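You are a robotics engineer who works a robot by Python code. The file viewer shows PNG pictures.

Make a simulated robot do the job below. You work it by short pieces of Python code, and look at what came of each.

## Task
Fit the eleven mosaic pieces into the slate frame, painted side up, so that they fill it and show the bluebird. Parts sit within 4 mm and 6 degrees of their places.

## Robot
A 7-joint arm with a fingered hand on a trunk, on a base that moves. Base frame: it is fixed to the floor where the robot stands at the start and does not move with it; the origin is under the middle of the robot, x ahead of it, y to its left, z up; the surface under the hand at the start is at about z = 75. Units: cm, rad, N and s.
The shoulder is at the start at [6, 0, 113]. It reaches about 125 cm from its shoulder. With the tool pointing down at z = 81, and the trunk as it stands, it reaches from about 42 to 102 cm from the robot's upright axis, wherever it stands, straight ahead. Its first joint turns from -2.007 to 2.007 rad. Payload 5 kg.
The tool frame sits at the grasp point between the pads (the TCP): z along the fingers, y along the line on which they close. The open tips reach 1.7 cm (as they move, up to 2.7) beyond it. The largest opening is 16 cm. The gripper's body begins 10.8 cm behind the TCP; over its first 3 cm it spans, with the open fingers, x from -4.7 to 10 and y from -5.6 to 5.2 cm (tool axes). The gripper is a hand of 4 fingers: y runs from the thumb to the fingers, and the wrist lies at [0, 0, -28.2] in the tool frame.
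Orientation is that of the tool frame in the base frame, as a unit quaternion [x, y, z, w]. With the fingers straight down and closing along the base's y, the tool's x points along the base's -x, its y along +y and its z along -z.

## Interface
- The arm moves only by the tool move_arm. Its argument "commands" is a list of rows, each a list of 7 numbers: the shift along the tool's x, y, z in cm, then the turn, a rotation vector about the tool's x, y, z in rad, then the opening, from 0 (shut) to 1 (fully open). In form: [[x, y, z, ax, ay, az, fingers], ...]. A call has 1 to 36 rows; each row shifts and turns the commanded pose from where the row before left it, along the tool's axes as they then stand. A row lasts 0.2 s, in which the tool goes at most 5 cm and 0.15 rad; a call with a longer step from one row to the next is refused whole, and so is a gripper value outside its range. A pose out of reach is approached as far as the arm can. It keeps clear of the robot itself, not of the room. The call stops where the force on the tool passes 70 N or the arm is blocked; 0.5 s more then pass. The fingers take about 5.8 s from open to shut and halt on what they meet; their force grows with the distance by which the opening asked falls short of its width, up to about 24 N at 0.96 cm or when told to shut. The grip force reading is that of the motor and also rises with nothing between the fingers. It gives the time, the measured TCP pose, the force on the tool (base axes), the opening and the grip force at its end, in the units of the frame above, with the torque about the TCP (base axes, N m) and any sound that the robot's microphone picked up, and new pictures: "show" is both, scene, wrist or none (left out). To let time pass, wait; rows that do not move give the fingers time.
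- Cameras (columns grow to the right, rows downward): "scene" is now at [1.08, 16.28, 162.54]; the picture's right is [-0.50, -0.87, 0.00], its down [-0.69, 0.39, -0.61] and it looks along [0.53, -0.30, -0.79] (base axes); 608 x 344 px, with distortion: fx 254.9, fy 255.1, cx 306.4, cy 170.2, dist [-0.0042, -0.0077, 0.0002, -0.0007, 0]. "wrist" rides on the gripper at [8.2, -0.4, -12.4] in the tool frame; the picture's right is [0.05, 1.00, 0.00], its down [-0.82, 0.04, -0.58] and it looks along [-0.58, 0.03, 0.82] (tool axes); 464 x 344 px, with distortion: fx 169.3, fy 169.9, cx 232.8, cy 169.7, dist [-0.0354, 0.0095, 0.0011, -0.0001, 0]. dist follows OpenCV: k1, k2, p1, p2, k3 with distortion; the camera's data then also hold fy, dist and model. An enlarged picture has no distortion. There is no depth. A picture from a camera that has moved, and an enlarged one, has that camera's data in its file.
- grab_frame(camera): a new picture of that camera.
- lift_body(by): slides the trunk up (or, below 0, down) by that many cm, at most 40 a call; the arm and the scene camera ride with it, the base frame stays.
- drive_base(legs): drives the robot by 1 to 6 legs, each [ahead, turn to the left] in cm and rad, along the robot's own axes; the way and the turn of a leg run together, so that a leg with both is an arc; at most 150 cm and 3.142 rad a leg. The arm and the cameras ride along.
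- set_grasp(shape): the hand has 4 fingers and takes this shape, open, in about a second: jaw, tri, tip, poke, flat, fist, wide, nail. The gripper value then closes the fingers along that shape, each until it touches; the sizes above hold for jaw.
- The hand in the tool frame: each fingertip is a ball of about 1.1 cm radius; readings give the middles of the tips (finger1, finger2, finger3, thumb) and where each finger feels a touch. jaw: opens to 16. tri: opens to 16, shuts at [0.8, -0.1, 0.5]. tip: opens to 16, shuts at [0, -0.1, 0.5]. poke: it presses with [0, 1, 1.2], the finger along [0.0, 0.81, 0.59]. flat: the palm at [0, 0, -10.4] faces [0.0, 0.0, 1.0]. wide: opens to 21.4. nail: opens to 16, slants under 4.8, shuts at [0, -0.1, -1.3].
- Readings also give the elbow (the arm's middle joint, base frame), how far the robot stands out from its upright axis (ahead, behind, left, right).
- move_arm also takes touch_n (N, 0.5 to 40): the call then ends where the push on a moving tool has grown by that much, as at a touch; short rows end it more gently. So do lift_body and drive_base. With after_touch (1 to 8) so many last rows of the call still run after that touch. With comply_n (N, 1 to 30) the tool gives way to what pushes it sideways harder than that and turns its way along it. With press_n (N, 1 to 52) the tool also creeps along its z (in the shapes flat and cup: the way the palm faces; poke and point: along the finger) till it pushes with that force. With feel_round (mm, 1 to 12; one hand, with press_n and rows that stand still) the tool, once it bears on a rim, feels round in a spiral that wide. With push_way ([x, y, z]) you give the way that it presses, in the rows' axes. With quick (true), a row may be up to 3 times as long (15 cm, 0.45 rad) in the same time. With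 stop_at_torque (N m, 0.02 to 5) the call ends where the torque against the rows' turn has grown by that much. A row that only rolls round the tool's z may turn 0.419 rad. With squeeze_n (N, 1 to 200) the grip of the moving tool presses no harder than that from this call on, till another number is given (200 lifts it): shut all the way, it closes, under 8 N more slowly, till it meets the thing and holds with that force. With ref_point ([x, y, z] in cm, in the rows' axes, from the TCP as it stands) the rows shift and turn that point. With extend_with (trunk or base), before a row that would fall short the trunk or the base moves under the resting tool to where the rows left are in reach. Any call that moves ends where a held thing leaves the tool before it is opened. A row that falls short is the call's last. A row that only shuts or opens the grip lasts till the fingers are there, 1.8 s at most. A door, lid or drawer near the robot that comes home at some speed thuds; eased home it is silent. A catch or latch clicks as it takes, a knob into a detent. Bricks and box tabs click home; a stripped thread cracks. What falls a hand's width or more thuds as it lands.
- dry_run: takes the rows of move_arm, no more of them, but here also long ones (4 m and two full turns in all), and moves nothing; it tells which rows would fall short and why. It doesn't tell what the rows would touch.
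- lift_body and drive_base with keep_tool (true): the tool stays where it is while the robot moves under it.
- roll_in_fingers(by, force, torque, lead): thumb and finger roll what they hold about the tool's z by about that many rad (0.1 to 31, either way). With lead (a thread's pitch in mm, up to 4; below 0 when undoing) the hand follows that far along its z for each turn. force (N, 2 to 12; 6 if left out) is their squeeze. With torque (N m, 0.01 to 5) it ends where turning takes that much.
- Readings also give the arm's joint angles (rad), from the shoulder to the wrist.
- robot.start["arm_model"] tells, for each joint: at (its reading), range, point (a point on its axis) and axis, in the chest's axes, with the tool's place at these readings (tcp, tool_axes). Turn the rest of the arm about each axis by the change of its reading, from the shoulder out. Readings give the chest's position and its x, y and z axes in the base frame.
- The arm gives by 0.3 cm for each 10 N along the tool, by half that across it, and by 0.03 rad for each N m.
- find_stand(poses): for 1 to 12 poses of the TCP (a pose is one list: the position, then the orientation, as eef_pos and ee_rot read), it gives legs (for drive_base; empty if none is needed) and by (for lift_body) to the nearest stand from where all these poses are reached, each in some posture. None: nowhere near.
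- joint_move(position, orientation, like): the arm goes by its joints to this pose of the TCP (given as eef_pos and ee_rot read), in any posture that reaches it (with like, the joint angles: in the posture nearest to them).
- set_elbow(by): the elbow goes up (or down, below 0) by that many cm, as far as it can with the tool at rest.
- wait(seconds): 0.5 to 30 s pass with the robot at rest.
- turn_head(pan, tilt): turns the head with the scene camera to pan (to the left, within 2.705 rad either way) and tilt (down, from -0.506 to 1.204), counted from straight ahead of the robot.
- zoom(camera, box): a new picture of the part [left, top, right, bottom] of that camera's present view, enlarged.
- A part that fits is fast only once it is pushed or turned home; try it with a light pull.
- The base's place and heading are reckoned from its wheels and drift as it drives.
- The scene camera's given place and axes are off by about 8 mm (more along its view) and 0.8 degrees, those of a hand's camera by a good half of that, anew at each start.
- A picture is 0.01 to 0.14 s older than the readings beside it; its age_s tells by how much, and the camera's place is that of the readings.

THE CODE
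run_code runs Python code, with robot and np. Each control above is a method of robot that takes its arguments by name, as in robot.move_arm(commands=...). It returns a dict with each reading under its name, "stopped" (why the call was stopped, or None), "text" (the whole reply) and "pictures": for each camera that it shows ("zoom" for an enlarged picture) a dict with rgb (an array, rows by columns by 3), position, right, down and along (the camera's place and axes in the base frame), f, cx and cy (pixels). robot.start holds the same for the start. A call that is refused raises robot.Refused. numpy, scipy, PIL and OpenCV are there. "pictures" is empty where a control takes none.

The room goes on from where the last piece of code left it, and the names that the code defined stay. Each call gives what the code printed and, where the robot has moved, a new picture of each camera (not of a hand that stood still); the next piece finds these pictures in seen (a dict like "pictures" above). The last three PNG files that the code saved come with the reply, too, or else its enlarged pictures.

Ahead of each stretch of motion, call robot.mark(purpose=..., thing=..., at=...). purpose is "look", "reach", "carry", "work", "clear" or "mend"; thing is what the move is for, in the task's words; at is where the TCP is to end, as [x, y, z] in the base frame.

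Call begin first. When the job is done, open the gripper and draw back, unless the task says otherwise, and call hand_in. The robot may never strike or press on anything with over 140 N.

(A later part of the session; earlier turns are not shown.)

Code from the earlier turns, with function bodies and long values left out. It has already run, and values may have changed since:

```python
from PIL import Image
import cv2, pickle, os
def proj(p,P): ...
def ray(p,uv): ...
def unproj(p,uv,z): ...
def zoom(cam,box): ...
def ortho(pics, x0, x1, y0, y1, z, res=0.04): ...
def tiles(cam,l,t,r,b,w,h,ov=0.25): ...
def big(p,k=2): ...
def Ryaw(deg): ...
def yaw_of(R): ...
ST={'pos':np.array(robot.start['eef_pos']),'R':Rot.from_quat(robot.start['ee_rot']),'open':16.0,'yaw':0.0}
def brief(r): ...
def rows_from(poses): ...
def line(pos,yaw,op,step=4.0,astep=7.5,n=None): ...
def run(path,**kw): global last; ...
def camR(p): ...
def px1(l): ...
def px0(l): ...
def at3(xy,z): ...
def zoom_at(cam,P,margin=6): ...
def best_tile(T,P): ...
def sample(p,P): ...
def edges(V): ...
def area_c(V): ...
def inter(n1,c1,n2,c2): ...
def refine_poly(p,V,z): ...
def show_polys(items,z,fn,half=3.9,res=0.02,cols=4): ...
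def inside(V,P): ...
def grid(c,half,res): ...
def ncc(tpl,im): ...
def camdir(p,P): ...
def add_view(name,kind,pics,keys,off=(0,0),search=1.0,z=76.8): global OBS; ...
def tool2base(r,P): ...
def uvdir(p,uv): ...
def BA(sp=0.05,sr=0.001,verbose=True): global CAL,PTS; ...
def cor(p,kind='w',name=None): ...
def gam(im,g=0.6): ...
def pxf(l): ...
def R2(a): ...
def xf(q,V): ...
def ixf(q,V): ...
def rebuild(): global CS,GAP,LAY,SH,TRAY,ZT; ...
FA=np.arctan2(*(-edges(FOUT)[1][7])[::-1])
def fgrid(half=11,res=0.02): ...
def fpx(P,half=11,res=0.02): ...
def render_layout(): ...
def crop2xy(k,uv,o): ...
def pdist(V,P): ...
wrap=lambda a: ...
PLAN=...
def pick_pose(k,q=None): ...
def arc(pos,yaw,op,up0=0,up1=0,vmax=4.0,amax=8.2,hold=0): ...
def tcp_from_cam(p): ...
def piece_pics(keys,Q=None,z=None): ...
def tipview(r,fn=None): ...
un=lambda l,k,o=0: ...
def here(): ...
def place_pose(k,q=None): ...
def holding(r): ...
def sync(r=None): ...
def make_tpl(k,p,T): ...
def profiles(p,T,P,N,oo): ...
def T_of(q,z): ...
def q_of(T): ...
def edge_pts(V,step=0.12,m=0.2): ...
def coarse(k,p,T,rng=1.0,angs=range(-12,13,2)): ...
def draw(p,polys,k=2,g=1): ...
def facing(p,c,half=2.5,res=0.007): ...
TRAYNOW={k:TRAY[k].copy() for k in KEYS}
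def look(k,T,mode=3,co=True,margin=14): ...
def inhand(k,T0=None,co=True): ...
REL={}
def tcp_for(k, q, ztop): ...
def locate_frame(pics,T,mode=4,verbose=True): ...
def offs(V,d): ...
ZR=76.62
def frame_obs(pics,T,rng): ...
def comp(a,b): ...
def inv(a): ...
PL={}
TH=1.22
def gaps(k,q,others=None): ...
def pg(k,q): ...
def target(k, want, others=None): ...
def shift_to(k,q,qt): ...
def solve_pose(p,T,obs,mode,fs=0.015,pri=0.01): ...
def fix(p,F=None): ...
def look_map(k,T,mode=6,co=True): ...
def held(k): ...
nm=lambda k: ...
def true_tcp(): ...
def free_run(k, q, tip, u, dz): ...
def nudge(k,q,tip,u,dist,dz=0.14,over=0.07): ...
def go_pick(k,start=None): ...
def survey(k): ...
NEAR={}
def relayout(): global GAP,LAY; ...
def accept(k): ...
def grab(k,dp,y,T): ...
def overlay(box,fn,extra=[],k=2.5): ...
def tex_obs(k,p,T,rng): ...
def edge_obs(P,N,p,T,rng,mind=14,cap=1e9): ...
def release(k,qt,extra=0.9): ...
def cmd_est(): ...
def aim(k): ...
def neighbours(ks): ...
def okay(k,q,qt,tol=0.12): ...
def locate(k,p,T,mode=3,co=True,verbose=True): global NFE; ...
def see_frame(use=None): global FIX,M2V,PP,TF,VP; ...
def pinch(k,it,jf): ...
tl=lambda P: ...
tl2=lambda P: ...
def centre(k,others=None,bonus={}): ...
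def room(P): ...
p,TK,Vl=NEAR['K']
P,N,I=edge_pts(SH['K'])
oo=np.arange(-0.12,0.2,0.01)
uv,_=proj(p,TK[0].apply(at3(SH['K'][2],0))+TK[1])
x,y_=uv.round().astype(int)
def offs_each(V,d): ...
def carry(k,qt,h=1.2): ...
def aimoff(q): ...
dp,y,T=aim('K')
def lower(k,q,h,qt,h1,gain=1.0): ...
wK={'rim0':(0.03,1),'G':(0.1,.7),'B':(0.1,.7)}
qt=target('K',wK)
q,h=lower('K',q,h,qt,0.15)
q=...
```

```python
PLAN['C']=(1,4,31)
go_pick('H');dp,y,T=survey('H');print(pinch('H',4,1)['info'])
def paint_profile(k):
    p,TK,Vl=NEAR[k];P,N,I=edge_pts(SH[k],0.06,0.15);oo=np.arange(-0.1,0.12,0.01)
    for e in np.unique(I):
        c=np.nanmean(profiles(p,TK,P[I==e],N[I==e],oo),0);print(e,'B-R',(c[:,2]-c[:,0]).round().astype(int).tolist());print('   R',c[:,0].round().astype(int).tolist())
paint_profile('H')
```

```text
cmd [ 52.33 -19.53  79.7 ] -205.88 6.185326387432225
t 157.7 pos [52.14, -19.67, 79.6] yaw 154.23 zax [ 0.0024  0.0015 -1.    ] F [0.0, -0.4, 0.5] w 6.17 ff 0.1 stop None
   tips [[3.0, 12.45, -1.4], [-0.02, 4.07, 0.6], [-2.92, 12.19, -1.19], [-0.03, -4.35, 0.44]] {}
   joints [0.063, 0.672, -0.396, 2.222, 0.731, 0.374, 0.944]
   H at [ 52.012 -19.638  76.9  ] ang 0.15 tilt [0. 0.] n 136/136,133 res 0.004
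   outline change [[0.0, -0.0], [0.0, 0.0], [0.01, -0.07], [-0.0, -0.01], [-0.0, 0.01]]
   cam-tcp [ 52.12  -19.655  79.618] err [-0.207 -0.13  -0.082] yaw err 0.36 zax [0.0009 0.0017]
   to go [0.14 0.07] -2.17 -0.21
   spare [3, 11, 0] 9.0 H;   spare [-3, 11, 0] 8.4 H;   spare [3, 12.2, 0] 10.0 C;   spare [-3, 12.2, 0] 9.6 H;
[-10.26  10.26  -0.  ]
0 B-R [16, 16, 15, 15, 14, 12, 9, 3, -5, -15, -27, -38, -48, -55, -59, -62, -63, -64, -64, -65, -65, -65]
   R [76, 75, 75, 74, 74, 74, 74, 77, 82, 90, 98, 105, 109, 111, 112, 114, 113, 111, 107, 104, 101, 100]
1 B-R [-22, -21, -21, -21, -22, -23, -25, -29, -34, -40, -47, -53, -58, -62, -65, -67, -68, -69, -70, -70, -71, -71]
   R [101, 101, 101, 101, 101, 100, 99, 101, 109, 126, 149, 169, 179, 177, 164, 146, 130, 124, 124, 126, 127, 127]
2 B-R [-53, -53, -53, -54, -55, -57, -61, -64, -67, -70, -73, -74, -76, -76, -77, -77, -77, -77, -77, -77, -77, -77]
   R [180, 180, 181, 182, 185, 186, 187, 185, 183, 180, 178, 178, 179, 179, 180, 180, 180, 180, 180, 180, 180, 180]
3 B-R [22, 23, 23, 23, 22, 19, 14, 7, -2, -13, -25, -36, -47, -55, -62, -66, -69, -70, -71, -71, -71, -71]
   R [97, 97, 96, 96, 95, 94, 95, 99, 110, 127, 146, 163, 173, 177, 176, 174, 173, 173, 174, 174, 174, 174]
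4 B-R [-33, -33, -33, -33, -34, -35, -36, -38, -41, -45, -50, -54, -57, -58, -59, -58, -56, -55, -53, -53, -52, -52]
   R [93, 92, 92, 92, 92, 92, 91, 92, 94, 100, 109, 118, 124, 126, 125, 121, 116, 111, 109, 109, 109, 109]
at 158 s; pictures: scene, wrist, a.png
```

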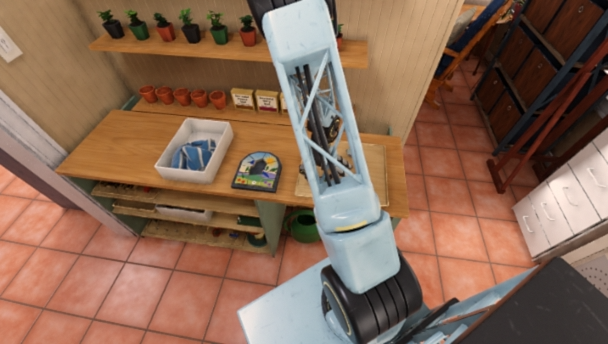

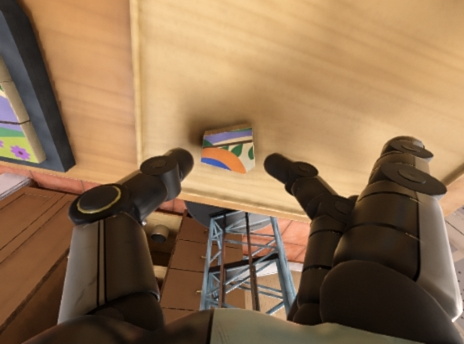

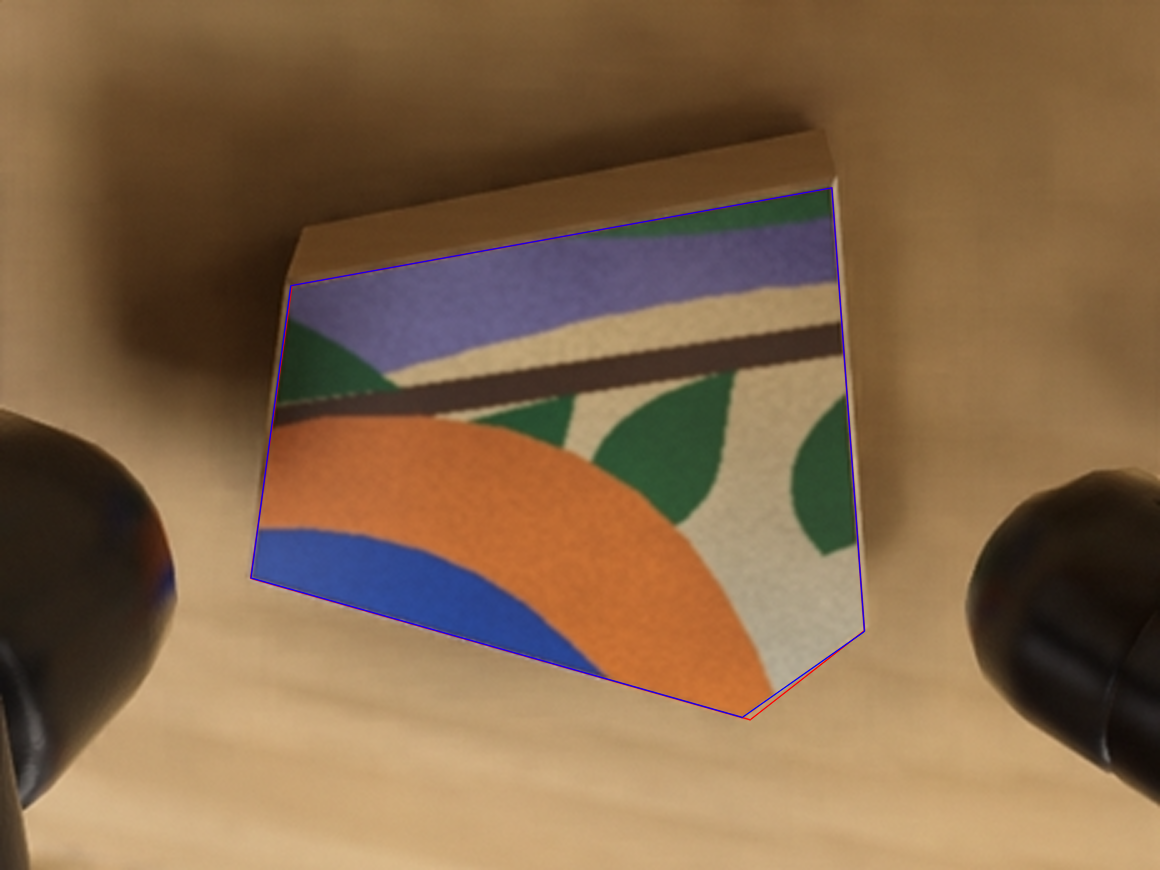

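```python
accept('H');dp,y,T=aim('H')
def carry(k,qt,h=1.2,lifts=(0.3,1.0,1.9)):
    pos,y=tcp_for(k,qt,ZR+h+TH);op=ST['open']
    robot.mark(purpose='carry',thing=nm(k),at=list(pos-[0,0,h-(1.0 if k in 'CH' else 0.15)]))
    sv=dict(ST);p0=ST['pos'];pre=[(p0+[0,0,z],ST['yaw'],op) for z in lifts];ST['pos']=pre[-1][0]
    path=pre+arc(pos+[0,0,0.8],y,op,up0=4,up1=5,vmax=3.2)+[(pos+[0,0,z],y,op) for z in (0.45,0.2,0.05,0)];ST.update(sv)
    d=robot.dry_run(commands=rows_from([(p,Ryaw(y),o) for p,y,o in path]))['text']
    if not d.startswith('every row'): print(d);return False
    r=run(path);print('   joints',r['joint angles'])
    if holding(r) and not r['stopped']: TRAYNOW.pop(k,None);return True
    return False
if grab('H',dp-[0,0,0.06],y,T):
    qt,m=centre('H');pg('H',qt);a=REL['H'][1].copy();p0=ST['pos'].copy()
    robot.mark(purpose='carry',thing=nm('H'),at=list(tcp_for('H',qt,ZR+1+TH)[0]))
    r=run([(p0+[0,0,z],ST['yaw'],ST['open']) for z in (0.3,0.9)]);inhand('H',co=False)
    if holding(r) and abs(REL['H'][1][0]-a[0])<0.05 and REL['H'][1][2]<0.62:
        if carry('H',aimoff(qt),h=1.35,lifts=(0.8,)): q,h=held('H');neighbours('KADB');pg('H',q)
Image.fromarray(big(zoom('wrist',[110,60,350,238]),2)).save('a.png')
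```

```text
layout gaps [0.206 0.15 ] rms 0.010
   H at [ 52.013 -19.639  76.9  ] ang 0.15 tilt [0. 0.] n 134/134,133 res 0.001
   cam-tcp [ 52.12  -19.655  79.618] err [-0.207 -0.13  -0.082] yaw err 0.36 zax [0.0009 0.0017]
   rel [ 0.14  0.07 -2.17] abs [-0.06 -0.06 -2.21]
cmd [ 52.35 -19.53  77.38] -205.62 6.185326387432225
t 159.0 pos [52.35, -19.64, 77.55] yaw 154.23 zax [ 0.0024  0.0015 -1.    ] F [0.1, 0.2, 0.9] w 6.19 ff 0.2 stop None
   tips [[3.0, 12.45, -1.4], [-0.02, 4.07, 0.6], [-2.92, 12.19, -1.19], [-0.03, -4.35, 0.44]] {'touch': [None, [-0.07, 4.1, 1.91], None, None]}
   H at [ 52.062 -19.483  76.948] ang -0.05 tilt [-0.2 -0. ] n 134/134,132 res 0.002
   in hand [-0.282  0.106  0.564] tilt(tool x,y) [-0.  -0.1]
cmd [ 52.35 -19.53  77.38] -205.62 3.7855289496212956
t 160.6 pos [52.35, -19.65, 77.53] yaw 154.23 zax [ 0.0024  0.0015 -1.    ] F [-0.5, -0.1, 0.3] w 4.81 ff 4.2 stop None
   tips [[3.01, 11.03, -0.25], [-0.01, 3.38, 0.53], [-3.03, 10.84, -0.15], [-0.04, -3.7, 0.41]] {'touch': [None, [-0.19, 2.58, 0.7], None, [-0.22, -2.62, 0.53]]}
[-0.2, -0.25, 0.86]
   H at [ 52.015 -19.54   76.924] ang -0.06 tilt [-0.1  0. ] n 134/134,128 res 0.002
   in hand [-0.311  0.166  0.559] tilt(tool x,y) [ 0.1 -0.3]
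   gaps H {'K': [0.25, 0.15], 'B': [0.15, 0.18], 'A': [0.17, 0.15], 'D': [0.15, 0.15]} vs layout [ 0.02 -0.04] 0.6 deg
cmd [ 52.35 -19.53  78.28] -205.62 3.7855289496212956
t 161.4 pos [52.32, -19.7, 78.26] yaw 154.23 zax [ 0.0024  0.0015 -1.    ] F [0.3, 0.0, -0.2] w 4.83 ff 3.7 stop None
   tips [[3.0, 10.53, -0.22], [-0.01, 3.38, 0.53], [-3.11, 10.79, -0.06], [-0.04, -3.7, 0.41]] {'touch': [None, [-0.17, 2.55, 0.59], None, [-0.25, -2.61, 0.67]]}
   H at [ 52.013 -19.678  77.762] ang 0.01 tilt [0.  0.7] n 134/134,125 res 0.002
   in hand [-0.311  0.142  0.584] tilt(tool x,y) [-0.2 -0.8]
cmd [69.76  1.41 79.77] -39.57 3.7855289496212956
t 167.4 pos [69.83, 1.39, 79.78] yaw -39.62 zax [ 0.0031 -0.0032 -1.    ] F [0.3, 0.8, -0.3] w 4.83 ff 3.9 stop None
   tips [[2.97, 10.51, -0.06], [-0.01, 3.38, 0.53], [-3.11, 10.79, -0.06], [-0.04, -3.7, 0.41]] {'touch': [None, [-0.19, 2.47, 0.67], None, [-0.19, -2.57, 0.74]]}
   joints [0.098, 0.768, 0.154, 1.871, -0.223, 0.517, -0.672]
   frame [70.09, -0.18, 76.72] ang -37.93 tilt [0.07 0.01] n [ 60  20   1   1   0   4  72 121] res {0: 0.01, 1: 0.01, 6: 0.02, 7: 0.01, 'A': 0.04, 'B': 0.02, 'D': 0.0, 'F': 0.0, 'G': 0.01, 'I': 0.01, 'K': 0.01}
   H at [70.275  1.184 79.272] ang 166.13 tilt [-0.4 -0.7] n 134/134,127 res 0.003
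   in hand [-0.308  0.153  0.571] tilt(tool x,y) [-0.4 -0.7]
   gaps H {'K': [0.15, 0.03], 'B': [0.04, 0.06], 'A': [0.3, 0.27], 'D': [0.22, 0.22]} vs layout [0.06 0.07] 0.7 deg
   bottom over rim 1.33
   K at [72.715  5.386 77.47 ] ang 20.04 tilt [0. 0.] n 81/107,106 res 0.004
     moved [-0.007  0.015 -0.002]
   A at [65.822 -2.463 77.47 ] ang 70.66 tilt [0. 0.] n 79/142,96 res 0.005
     moved [-0.029  0.039  0.001]
   D at [66.017  3.559 77.47 ] ang 147.66 tilt [0. 0.] n 65/65,145 res 0.005
     moved [ 0.001  0.008 -0.001]
   B at [76.24   2.127 77.47 ] ang -154.41 tilt [ 0. -0.] n 43/49,84 res 0.015
     moved [-0.011  0.012 -0.   ]
   gaps H {'K': [0.16, 0.04], 'B': [0.03, 0.05], 'A': [0.29, 0.27], 'D': [0.22, 0.22]} vs layout [0.06 0.07] 0.7 deg
at 167 s; pictures: scene, wrist, a.png
```

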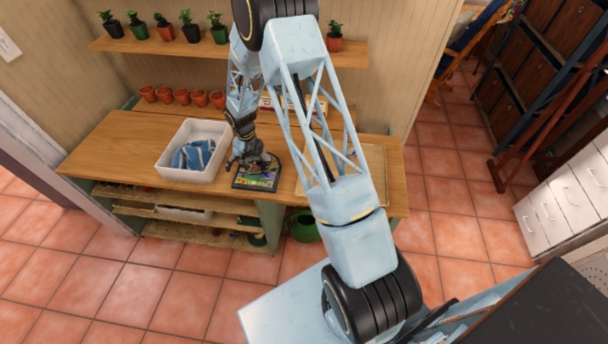

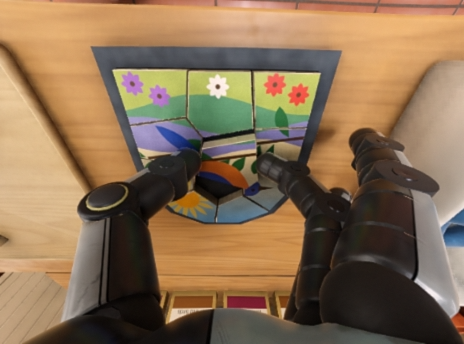

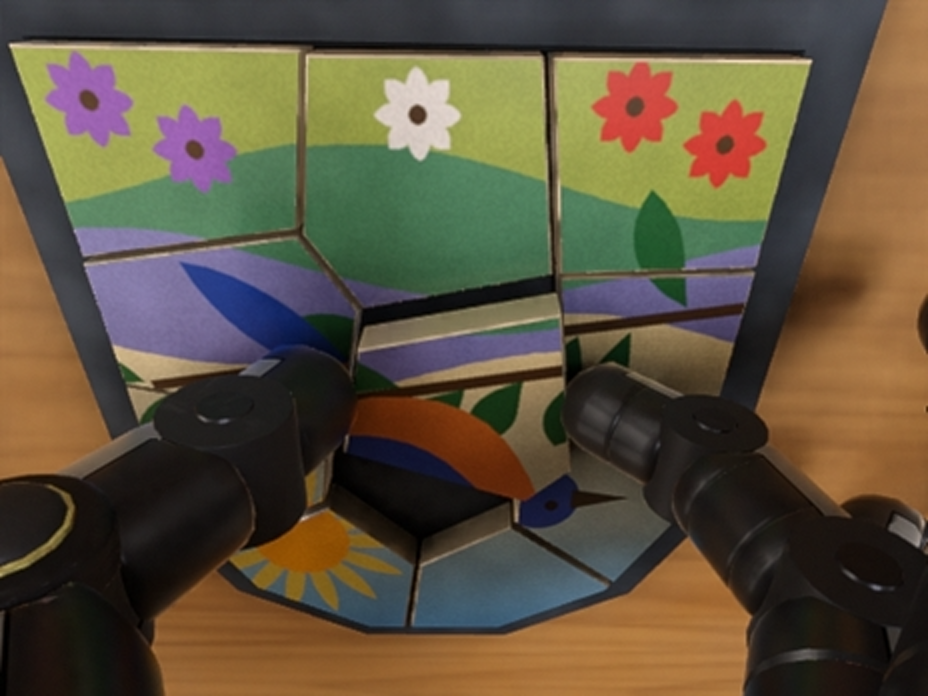

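```python
wH={'K':(0.16,1),'A':(0.17,1),'D':(0.11,1),'B':(0.17,.5)};qt=target('H',wH);pg('H',qt)
qc,m=centre('C',dict(PL,H=qt));print(m,{a:b.round(2).tolist() for a,b in gaps('C',qc,dict(PL,H=qt)).items()})
q,h=lower('H',q,h,qt,0.99,gain=0.85)
```

```text
gaps H {'K': [0.2, 0.13], 'B': [0.15, 0.19], 'A': [0.17, 0.18], 'D': [0.08, 0.13]} vs layout [-0.04 -0.01] -0.0 deg
0.14226550382006725 {'I': [0.19, 0.14], 'E': [0.24, 0.23], 'B': [0.19, 0.18], 'J': [0.14, 0.18], 'H': [0.14, 0.14], 'A': [0.25, 0.24]}
   shift [-0.11  0.  ]
cmd [69.65  1.41 79.43] -40.33 3.7855289496212956
t 168.1 pos [69.65, 1.36, 79.44] yaw -40.13 zax [ 0.0012 -0.0026 -1.    ] F [-0.5, -0.3, -1.2] w 4.81 ff 4.2 stop None
   tips [[2.97, 10.51, -0.06], [-0.01, 3.38, 0.53], [-3.11, 10.79, -0.06], [-0.04, -3.7, 0.41]] {'touch': [None, [-0.18, 2.41, 0.65], None, [-0.22, -2.61, 0.67]]}
   frame [70.06, -0.2, 76.6] ang -37.90 tilt [0.11 0.02] n [ 59  21   1   1   0   5  69 121] res {0: 0.01, 1: 0.01, 6: 0.01, 7: 0.01, 'A': 0.0, 'B': 0.01, 'D': 0.0, 'F': 0.01, 'G': 0.02, 'I': 0.01, 'K': 0.01}
   H at [70.049  1.189 78.818] ang 165.65 tilt [-0.3 -0.6] n 134/134,125 res 0.002
   in hand [-0.309  0.153  0.573] tilt(tool x,y) [-0.4 -0.7]
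   gaps H {'K': [0.22, 0.14], 'B': [0.21, 0.26], 'A': [0.14, 0.14], 'D': [0.02, 0.05]} vs layout [-0.11 -0.03] 0.2 deg
   bottom over rim 1.00
   left over [-0.07 -0.02] 0.2 deg
at 168 s; pictures: scene, wrist, 1130_zoom.png, 1132_zoom.png, 1135_zoom.png
```

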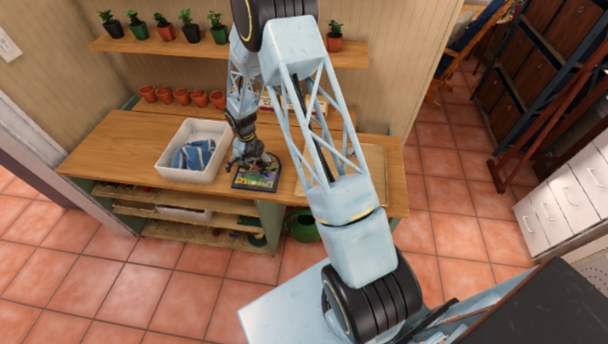

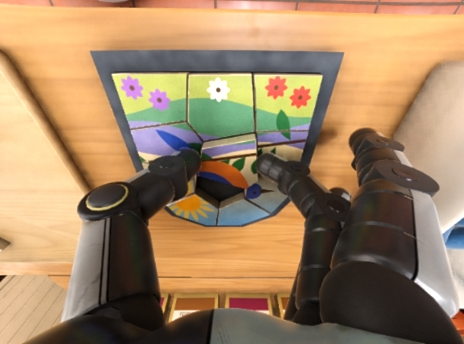

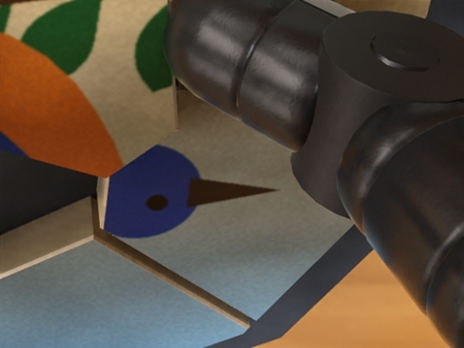

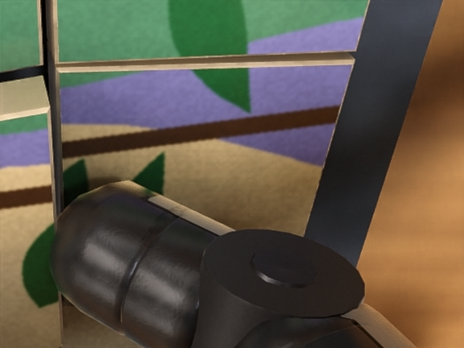

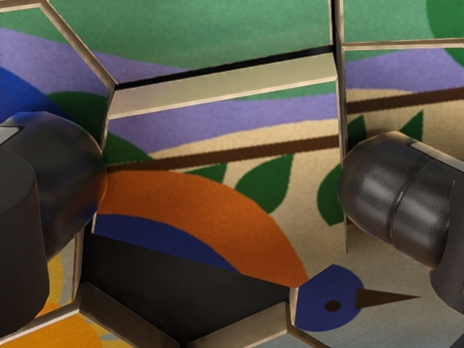

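```python
q,h=lower('H',q,h,qt,0.92,gain=0.9)
if min(v.min() for v in gaps('H',q).values())>0.04: q,flat=release('H',qt,extra=0.7)
```

```text
shift [ 0.06 -0.02]
cmd [69.71  1.39 79.36] -40.56 3.7855289496212956
t 168.6 pos [69.81, 1.43, 79.46] yaw -40.60 zax [ 0.0012 -0.0026 -1.    ] F [0.0, -0.2, -0.9] w 4.81 ff 4.3 stop None
   tips [[2.97, 10.51, -0.06], [-0.01, 3.38, 0.53], [-3.11, 10.79, -0.06], [-0.04, -3.7, 0.41]] {'touch': [None, [-0.1, 2.56, 0.6], None, [-0.21, -2.66, 0.74]]}
   frame [70.12, -0.12, 76.62] ang -38.05 tilt [0.07 0.02] n [ 59  21   1   1   0   0  69 121] res {0: 0.01, 1: 0.01, 6: 0.01, 7: 0.01, 'A': 0.01, 'B': 0.0, 'D': 0.0, 'F': 0.01, 'G': 0.02, 'I': 0.01, 'K': 0.01}
   H at [70.249  1.301 78.816] ang 165.10 tilt [-0.4 -0.6] n 134/134,126 res 0.003
   in hand [-0.308  0.153  0.572] tilt(tool x,y) [-0.4 -0.7]
   gaps H {'K': [0.1, 0.05], 'B': [0.07, 0.12], 'A': [0.26, 0.28], 'D': [0.11, 0.18]} vs layout [-0.02  0.08] -0.2 deg
   bottom over rim 0.97
   left over [0.02 0.09] -0.1 deg
cmd [69.71  1.39 79.36] -40.56 5.785528949621296
t 170.3 pos [69.8, 1.43, 79.49] yaw -40.60 zax [ 0.0038 -0.0014 -1.    ] F [0.5, -0.4, -1.0] w 5.72 ff 0.0 stop None
   tips [[3.03, 11.86, -1.1], [0.04, 3.92, 0.66], [-3.02, 12.45, -1.52], [-0.04, -4.07, 0.38]] {}
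   frame [70.12, -0.13, 76.63] ang -37.95 tilt [0.05 0.02] n [ 59  23   1   0   0   1  69 121] res {0: 0.01, 1: 0.01, 6: 0.01, 7: 0.01, 'A': 0.01, 'B': 0.0, 'D': 0.0, 'E': 0.01, 'F': 0.01, 'G': 0.02, 'I': 0.01, 'K': 0.01}
   H at [70.331  1.448 77.459] ang 166.31 tilt [ 0.1 -0.1] n 134/134,132 res 0.002
   gaps H {'K': [0.14, 0.01], 'B': [0.09, 0.11], 'A': [0.29, 0.25], 'D': [0.14, 0.12]} vs layout [-0.03  0.08] 0.8 deg
   flat True
at 170 s; pictures: scene, wrist, a.png
```

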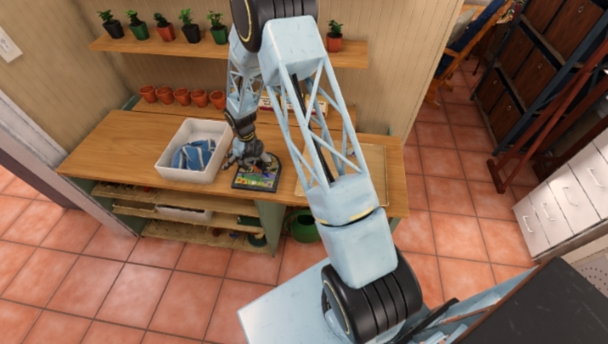

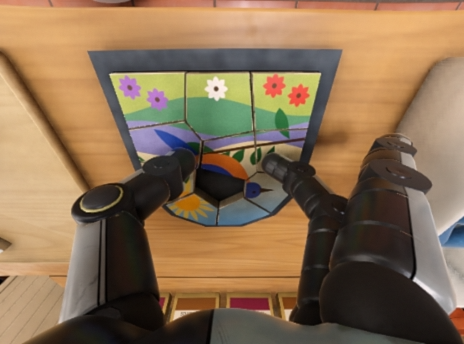

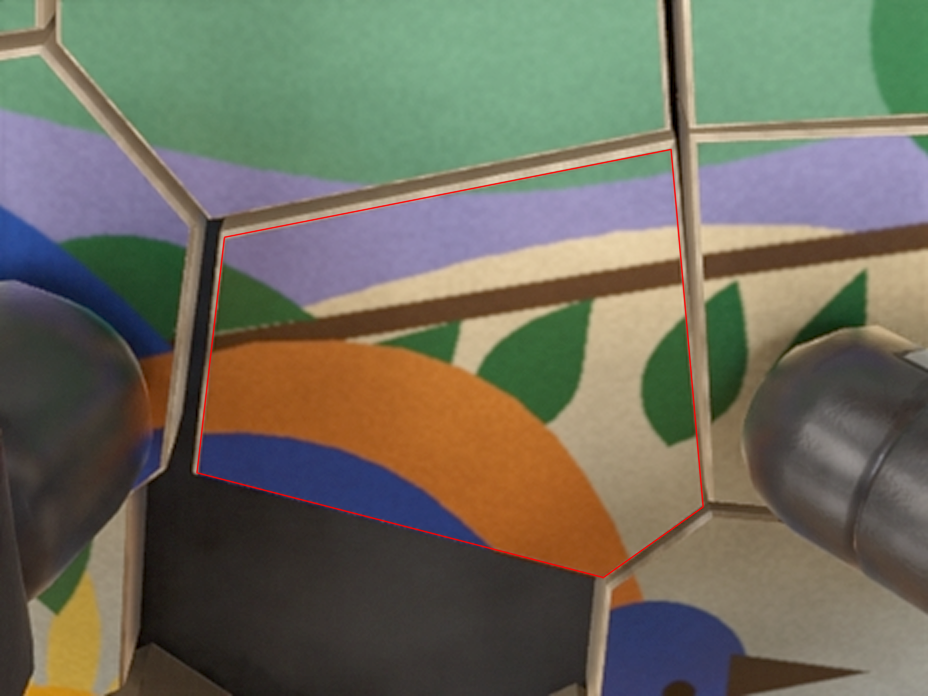

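```python
neighbours('IJBE')
qc,m=centre('C');print(m);pg('C',qc)
go_pick('C');dp,y,T=survey('C');print(pinch('C',1,4)['info'],pinch('C',1,4)['ends']);paint_profile('C')
```

```text
I at [73.573 -6.591 77.47 ] ang 65.06 tilt [0. 0.] n 123/123,130 res 0.003
     moved [-0.023  0.009 -0.001]
   J at [77.305 -2.725 77.47 ] ang 46.10 tilt [0. 0.] n 0/0,136 res 0.005
     moved [-0.013 -0.001  0.   ]
   B at [76.235  2.133 77.47 ] ang -154.45 tilt [ 0. -0.] n 49/49,99 res 0.010
     moved [-0.005  0.006 -0.001]
   E at [68.66  -5.775 77.47 ] ang 135.52 tilt [0. 0.] n 27/130,53 res 0.010
     moved [-0.006  0.024 -0.001]
0.1384989966933269
   gaps C {'I': [0.23, 0.14], 'E': [0.27, 0.23], 'B': [0.18, 0.14], 'J': [0.14, 0.14], 'H': [0.14, 0.16], 'A': [0.26, 0.24]} vs layout [0.01 0.05] 0.8 deg
cmd [ 58.67 -40.76  79.7 ] 30.44 6.291136376164857
t 174.5 pos [58.78, -40.82, 79.92] yaw 30.49 zax [ 0.0004  0.0063 -1.    ] F [-0.1, 0.1, 0.4] w 6.25 ff 0.0 stop None
   tips [[3.07, 12.42, -1.51], [0.04, 4.16, 0.61], [-3.02, 12.45, -1.52], [0.11, -4.39, 0.41]] {}
   joints [1.014, 0.859, 0.48, 1.789, -0.609, 0.649, -2.281]
   C at [ 58.956 -40.856  77.024] ang 0.01 tilt [0. 0.] n 95/95,123 res 0.005
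   outline change [[-0.0, -0.01], [-0.0, 0.06], [0.02, 0.0], [0.0, 0.01], [0.01, 0.01], [-0.0, -0.01]]
   cam-tcp [ 58.866 -40.661  79.979] err [0.195 0.099 0.279] yaw err 0.08 zax [-0.0004  0.0049]
   to go [-0.05 -0.1 ] -2.41 -0.07
   spare [3, 11, 0] 8.6 C;   spare [-3, 11, 0] 8.6 C;   spare [3, 12.2, 0] 9.8 C;   spare [-3, 12.2, 0] 9.8 C;
[-3.64  3.64  0.  ] [0.74 0.91]
0 B-R [-52, -52, -52, -52, -53, -54, -55, -57, -60, -63, -66, -68, -70, -72, -73, -74, -74, -75, -75, -75, -75, -75]
   R [139, 139, 139, 139, 139, 140, 141, 143, 146, 150, 154, 155, 156, 156, 156, 156, 157, 157, 158, 158, 158, 159]
1 B-R [-44, -44, -44, -44, -44, -45, -46, -49, -51, -54, -57, -60, -62, -64, -65, -66, -67, -67, -67, -68, -68, -68]
   R [121, 122, 123, 124, 124, 124, 125, 128, 130, 133, 135, 137, 135, 127, 116, 108, 107, 108, 109, 110, 109, 109]
2 B-R [65, 65, 65, 64, 63, 62, 59, 52, 41, 24, 4, -17, -36, -50, -58, -63, -66, -67, -68, -69, -70, -71]
   R [18, 18, 19, 18, 19, 19, 20, 20, 22, 40, 79, 129, 173, 192, 191, 187, 186, 182, 176, 170, 165, 160]
3 B-R [38, 37, 37, 36, 34, 30, 25, 16, 5, -9, -23, -37, -48, -56, -61, -63, -65, -66, -67, -68, -69, -71]
   R [43, 43, 44, 44, 45, 46, 45, 45, 56, 83, 126, 175, 212, 226, 223, 219, 217, 216, 209, 199, 190, 185]
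4 B-R [22, 24, 25, 25, 26, 25, 23, 19, 11, -1, -14, -28, -41, -51, -57, -60, -60, -60, -60, -59, -59, -60]
   R [50, 49, 49, 48, 48, 47, 46, 45, 48, 61, 86, 117, 143, 155, 148, 129, 109, 96, 92, 94, 97, 98]
5 B-R [13, 13, 13, 11, 9, 5, 0, -8, -17, -27, -37, -45, -53, -58, -62, -64, -65, -66, -66, -67, -67, -67]
   R [112, 112, 112, 112, 113, 114, 118, 123, 131, 138, 143, 144, 144, 144, 145, 146, 147, 148, 148, 149, 149, 149]
at 175 s; pictures: scene, wrist, a.png
```

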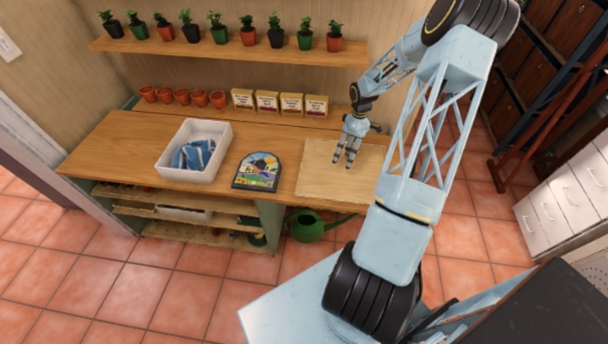

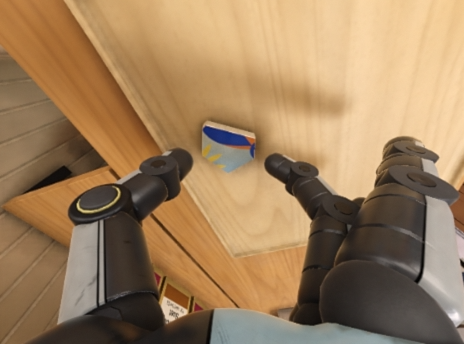

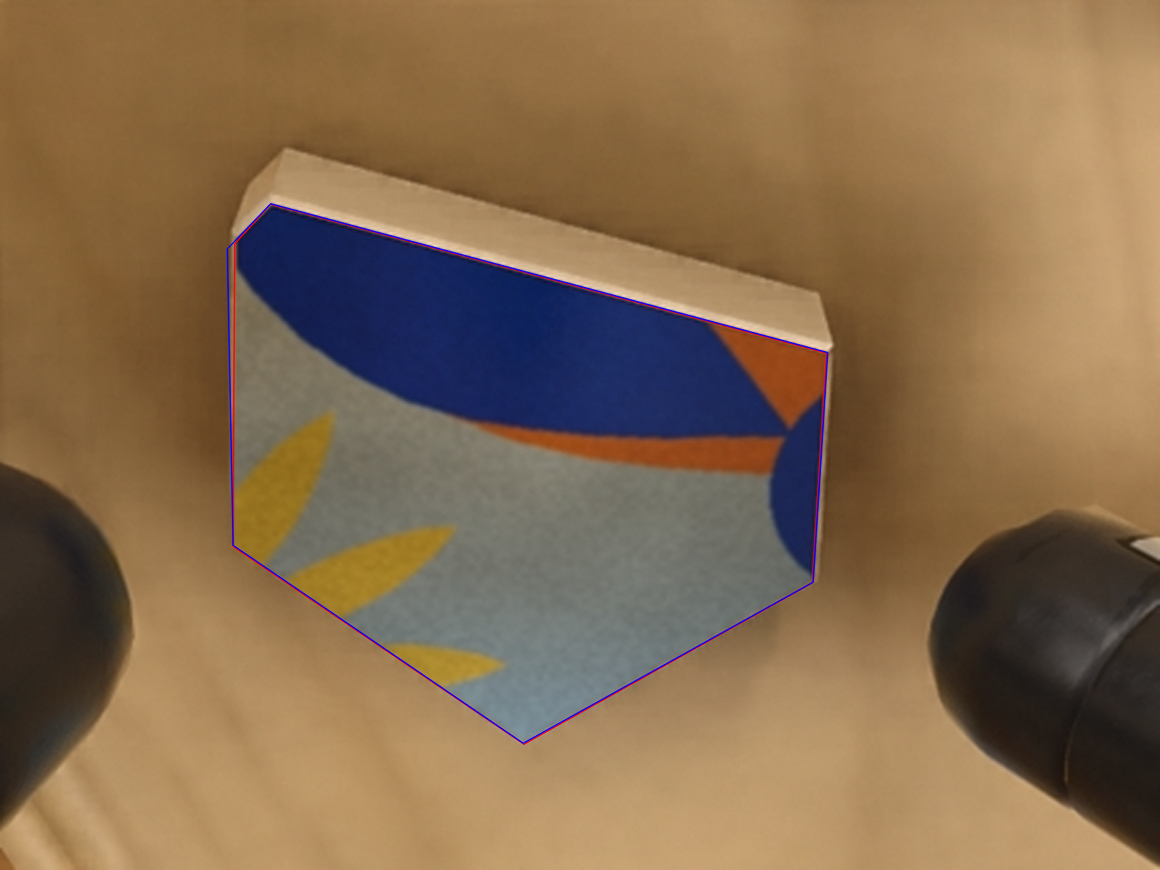

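```python
p,TK,Vl=NEAR['C'];NEAR['C']=(p,TK,offs_each(SH['C'],[-0.005,0,0.005,0.005,0.005,-0.005]));accept('C');dp,y,T=aim('C')
if grab('C',dp-[0,0,0.06],y,T):
    wC={'I':(0.16,1),'J':(0.16,1),'H':(0.15,1.5),'B':(0.2,.7),'E':(0.2,.7)};qt=target('C',wC);pg('C',qt)
    if carry('C',qt+[-0.25,0,0],h=1.3): q,h=held('C');neighbours('HBEIJ');pg('C',q)
Image.fromarray(big(zoom('wrist',[110,60,350,238]),2)).save('a.png')
```

```text
layout gaps [0.207 0.148] rms 0.010
   C at [ 58.957 -40.857  77.027] ang 0.01 tilt [0. 0.] n 81/81,122 res 0.001
   cam-tcp [ 58.866 -40.661  79.979] err [0.195 0.099 0.279] yaw err 0.08 zax [-0.0004  0.0049]
   rel [-0.05 -0.1  -2.4 ] abs [ 0.14 -0.01 -2.21]
cmd [ 58.74 -40.81  77.29] 30.45 6.291136376164857
t 175.6 pos [58.92, -40.92, 77.41] yaw 30.49 zax [ 0.0009  0.0044 -1.    ] F [0.1, -0.1, 2.2] w 6.26 ff 0.2 stop None
   tips [[3.07, 12.42, -1.51], [0.04, 4.16, 0.61], [-3.02, 12.45, -1.52], [0.11, -4.39, 0.41]] {'touch': [None, [0.19, 4.19, 1.92], None, None]}
   C at [ 58.912 -40.844  76.859] ang 0.06 tilt [-0.1 -0.1] n 81/81,123 res 0.005
   in hand [-0.015 -0.014  0.535] tilt(tool x,y) [-0.1  0.2]
cmd [ 58.74 -40.81  77.29] 30.45 3.8953956709191884
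t 177.3 pos [58.9, -40.91, 77.4] yaw 30.38 zax [ 0.0044 -0.0009 -1.    ] F [2.5, 0.3, 3.5] w 5.02 ff 3.7 stop None
   tips [[2.98, 10.71, -0.13], [0.06, 3.42, 0.67], [-2.98, 11.2, -0.5], [-0.04, -3.81, 0.32]] {'touch': [None, [-0.04, 2.88, 1.03], None, [-0.04, -3.19, 0.95]]}
[0.14, -0.01, 2.93]
   C at [ 58.901 -40.825  77.007] ang 0.15 tilt [-0.  -0.1] n 81/81,119 res 0.005
   in hand [-0.01  -0.171  0.525] tilt(tool x,y) [-0.1 -0.3]
   gaps C {'I': [0.2, 0.12], 'E': [0.23, 0.19], 'B': [0.21, 0.18], 'J': [0.16, 0.17], 'H': [0.14, 0.17], 'A': [0.23, 0.21]} vs layout [-0.    0.01] 0.7 deg
cmd [72.48 -1.97 79.66] -43.03 3.8953956709191884
t 182.1 pos [72.47, -1.9, 79.76] yaw -42.71 zax [ 0.007   0.0015 -1.    ] F [-1.0, -0.2, -0.3] w 5.04 ff 4.2 stop None
   tips [[3.0, 10.48, -0.08], [0.06, 3.42, 0.67], [-3.08, 10.45, -0.06], [-0.04, -3.81, 0.32]] {'touch': [None, [-0.08, 2.65, 0.62], None, [-0.09, -2.75, 0.54]]}
   joints [0.145, 0.798, 0.152, 1.801, -0.204, 0.552, -0.691]
   frame [70.15, -0.14, 76.76] ang -37.90 tilt [0.08 0.01] n [67  9 24 15 17  1 81  0] res {0: 0.0, 1: 0.02, 2: 0.01, 3: 0.02, 4: 0.0, 6: 0.01, 'A': 0.0, 'B': 0.01, 'D': 0.0, 'E': 0.0, 'F': 0.0, 'G': 0.01, 'H': 0.0, 'I': 0.0, 'K': 0.0}
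   C at [72.55  -2.078 79.338] ang -72.97 tilt [-0.5 -0.1] n 81/81,106 res 0.005
   in hand [-0.01  -0.152  0.527] tilt(tool x,y) [-0.  -0.1]
   gaps C {'I': [0.39, 0.27], 'E': [0.35, 0.28], 'B': [0.1, 0.04], 'J': [0.2, 0.18], 'H': [0.02, 0.0], 'A': [0.24, 0.21]} vs layout [-0.11  0.14] 1.2 deg
   bottom over rim 1.36
   H at [70.33   1.447 77.47 ] ang 166.30 tilt [0. 0.] n 134/134,133 res 0.005
     moved [-0.001 -0.001 -0.   ]
   B at [76.233  2.125 77.47 ] ang -154.61 tilt [ 0. -0.] n 26/49,82 res 0.015
     moved [-0.002 -0.008 -0.003]
   E at [68.664 -5.775 77.47 ] ang 135.63 tilt [0. 0.] n 59/130,93 res 0.008
     moved [ 0.003 -0.     0.002]
   I at [73.574 -6.593 77.47 ] ang 65.07 tilt [0. 0.] n 78/123,60 res 0.003
     moved [ 0.002 -0.002  0.   ]
   J at [77.31  -2.745 77.47 ] ang 46.08 tilt [0. 0.] n 0/0,81 res 0.005
     moved [ 0.005 -0.021 -0.   ]
   gaps C {'I': [0.39, 0.28], 'E': [0.35, 0.28], 'B': [0.09, 0.03], 'J': [0.21, 0.19], 'H': [0.02, 0.0], 'A': [0.24, 0.21]} vs layout [-0.11  0.14] 1.2 deg
at 182 s; pictures: scene, wrist, a.png
```

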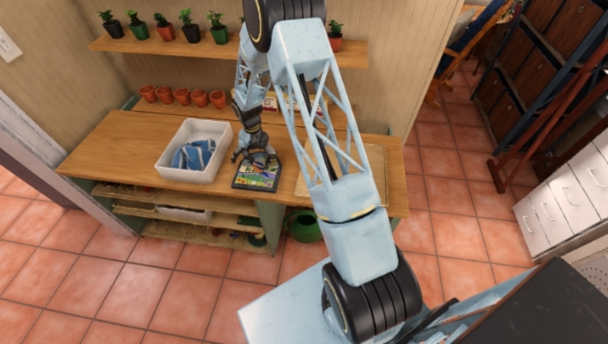

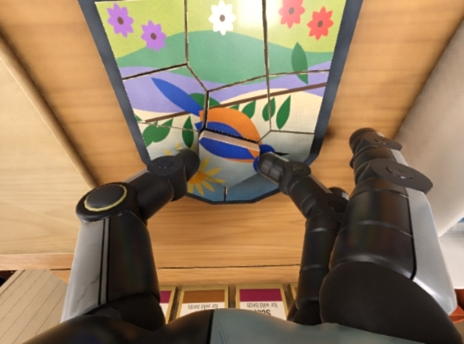

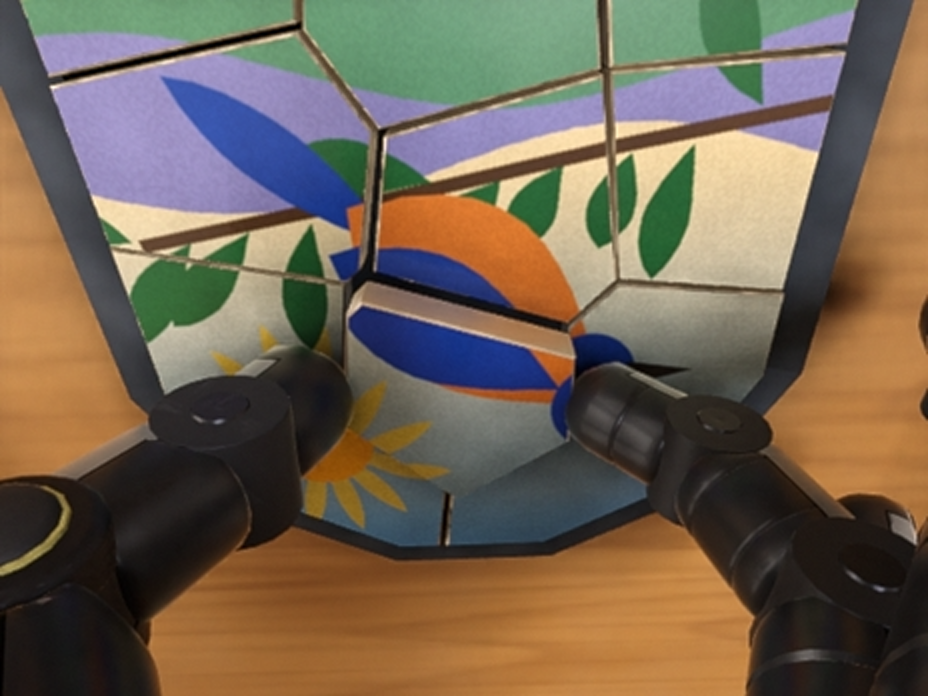

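```python
qt=target('C',wC);q,h=lower('C',q,h,qt,0.97,gain=0.75)
if min(v.min() for v in gaps('C',q).values())>0.05 and h<1.06: q,flat=release('C',qt,extra=0.7)
```

```text
shift [ 0.01 -0.13]
cmd [72.48 -2.1  79.28] -43.58 3.8953956709191884
t 182.9 pos [72.31, -1.95, 79.35] yaw -43.33 zax [ 0.0063 -0.0004 -1.    ] F [0.3, -0.5, 0.3] w 5.04 ff 3.5 stop None
   tips [[3.0, 10.48, -0.08], [0.06, 3.42, 0.67], [-3.08, 10.45, -0.06], [-0.04, -3.81, 0.32]] {'touch': [None, [-0.15, 2.59, 0.57], None, [0.06, -2.79, 0.68]]}
   frame [69.98, -0.2, 76.69] ang -37.95 tilt [ 0.04 -0.02] n [65  9 23  0  3  0 81  0] res {0: 0.0, 1: 0.02, 2: 0.0, 6: 0.0, 'A': 0.0, 'B': 0.0, 'D': 0.0, 'E': 0.0, 'F': 0.0, 'G': 0.01, 'H': 0.0, 'I': 0.0, 'K': 0.0}
   C at [72.247 -2.209 78.829] ang -73.78 tilt [-0.4 -0.1] n 81/81,112 res 0.005
   in hand [-0.01  -0.151  0.528] tilt(tool x,y) [-0.  -0.1]
   gaps C {'I': [0.31, 0.25], 'E': [0.2, 0.17], 'B': [0.21, 0.18], 'J': [0.3, 0.32], 'H': [-0.03, 0.02], 'A': [0.11, 0.09]} vs layout [-0.17  0.02] 0.4 deg
   bottom over rim 0.92
   left over [-0.17  0.  ] -0.2 deg
at 183 s; pictures: scene, wrist, 1293_zoom.png, 1295_zoom.png, 1298_zoom.png
```

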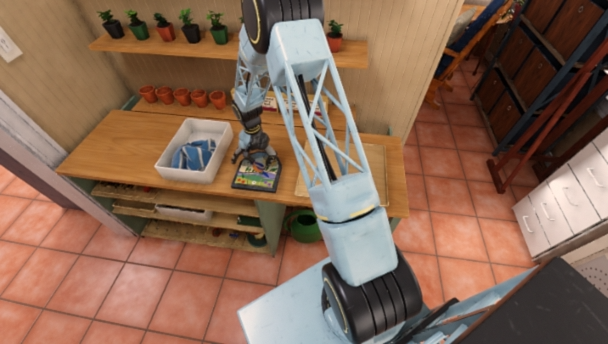

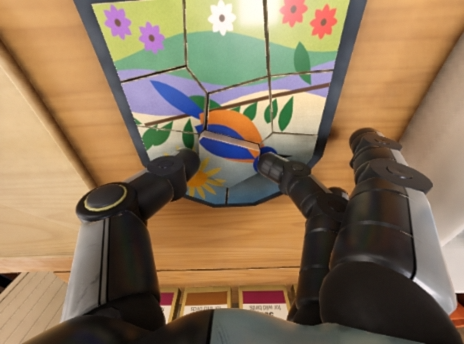

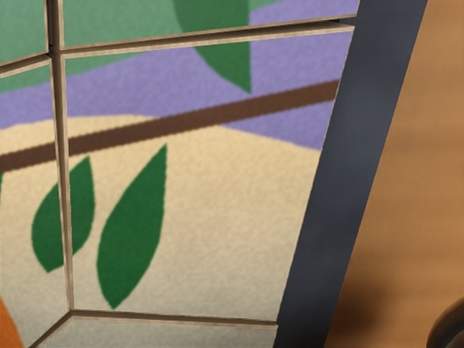

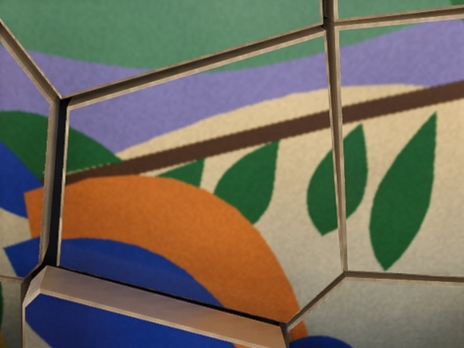

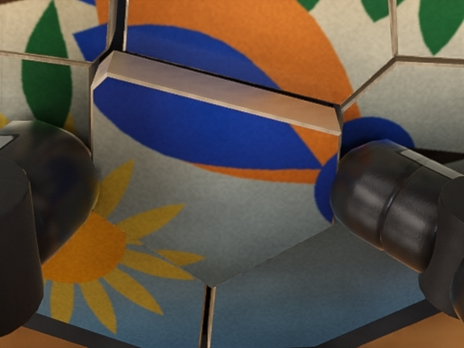

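```python
q,h=lower('C',q,h,qt,0.94,gain=0.7)
if min(v.min() for v in gaps('C',q).values())>0.05 and h<1.08: q,flat=release('C',qt,extra=0.7)
```

```text
shift [ 0.09 -0.07]
cmd [72.57 -2.17 79.29] -43.38 3.8953956709191884
t 183.5 pos [72.58, -2.22, 79.36] yaw -43.33 zax [ 0.0063 -0.0004 -1.    ] F [-0.7, -0.2, 1.3] w 5.04 ff 4.1 stop None
   tips [[3.0, 10.48, -0.08], [0.06, 3.42, 0.67], [-3.08, 10.45, -0.06], [0.07, -3.68, 0.4]] {'touch': [None, [0.01, 2.67, 0.81], None, [0.08, -3.04, 0.95]]}
   frame [70.0, -0.08, 76.64] ang -37.94 tilt [ 0.24 -0.06] n [62 11 22 14 20  0 80  0] res {0: 0.01, 1: 0.01, 2: 0.0, 3: 0.02, 4: 0.01, 6: 0.01, 'A': 0.0, 'B': 0.0, 'D': 0.01, 'E': 0.0, 'F': 0.0, 'G': 0.01, 'H': 0.0, 'I': 0.0, 'K': 0.0}
   C at [72.455 -2.295 78.77 ] ang -73.81 tilt [-0.2  0.1] n 81/81,114 res 0.005
   in hand [-0.01  -0.147  0.525] tilt(tool x,y) [ 0.  -0.1]
   gaps C {'I': [0.09, 0.02], 'E': [0.19, 0.17], 'B': [0.25, 0.22], 'J': [0.11, 0.13], 'H': [0.24, 0.29], 'A': [0.27, 0.25]} vs layout [ 0.09 -0.04] 0.4 deg
   bottom over rim 0.92
   left over [ 0.1  -0.05] -0.2 deg
at 184 s; pictures: scene, wrist, 1326_zoom.png, 1328_zoom.png, 1331_zoom.png
```

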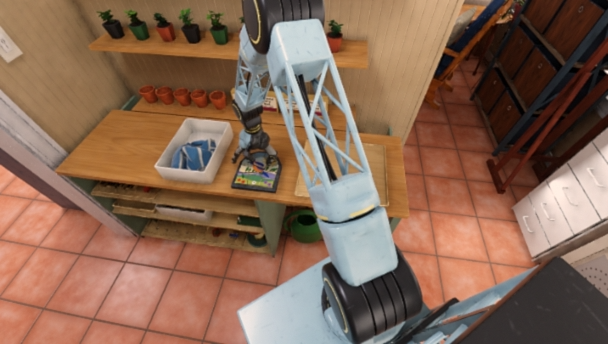

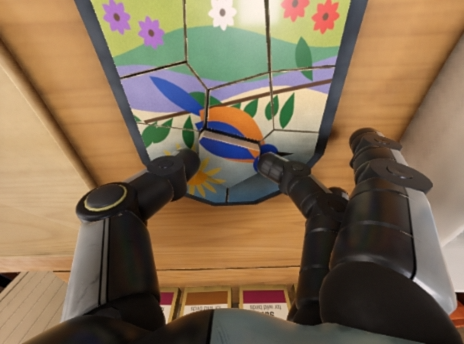

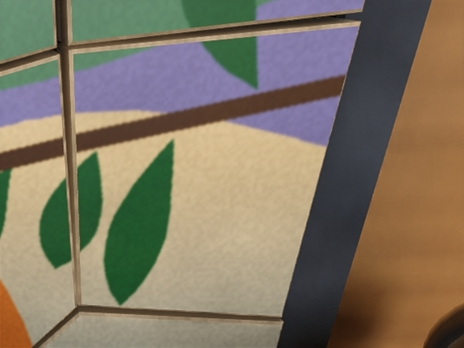

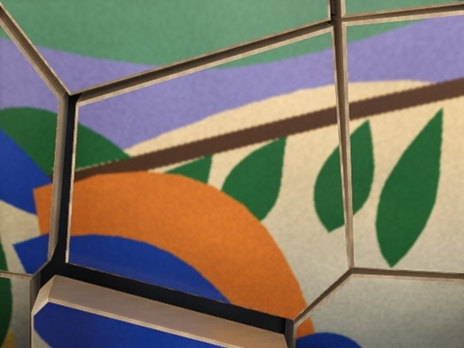

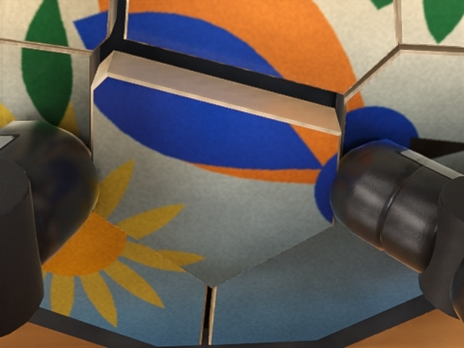

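```python
q,h=lower('C',q,h,qt,0.93,gain=0.5)
if min(v.min() for v in gaps('C',q).values())>0.04 and h<1.08: q,flat=release('C',qt,extra=0.7)
```

```text
shift [-0.02  0.05]
cmd [72.55 -2.12 79.3 ] -43.13 3.8953956709191884
t 184.0 pos [72.58, -2.21, 79.36] yaw -42.82 zax [ 0.0037 -0.0015 -1.    ] F [-0.7, 0.3, -0.7] w 5.04 ff 3.7 stop None
   tips [[3.0, 10.48, -0.08], [0.06, 3.42, 0.67], [-3.08, 10.45, -0.06], [0.07, -3.68, 0.4]] {'touch': [None, [0.03, 2.73, 0.65], None, [-0.03, -2.9, 0.67]]}
   frame [70.15, -0.09, 76.62] ang -37.98 tilt [0.07 0.  ] n [64 10 22  3 14  1 79  0] res {0: 0.01, 1: 0.01, 2: 0.01, 4: 0.01, 6: 0.01, 'A': 0.0, 'B': 0.0, 'D': 0.0, 'E': 0.0, 'F': 0.0, 'G': 0.01, 'H': 0.0, 'I': 0.0, 'K': 0.0}
   C at [72.61  -2.292 78.759] ang -73.32 tilt [-0.4  0. ] n 81/81,113 res 0.005
   in hand [-0.01  -0.148  0.524] tilt(tool x,y) [-0.  -0.1]
   gaps C {'I': [0.11, 0.01], 'E': [0.21, 0.16], 'B': [0.25, 0.2], 'J': [0.11, 0.1], 'H': [0.26, 0.27], 'A': [0.28, 0.26]} vs layout [ 0.1  -0.03] 0.9 deg
   bottom over rim 0.92
   left over [ 0.1  -0.04] 0.3 deg
at 184 s; pictures: scene, wrist, 1359_zoom.png, 1361_zoom.png, 1364_zoom.png
```

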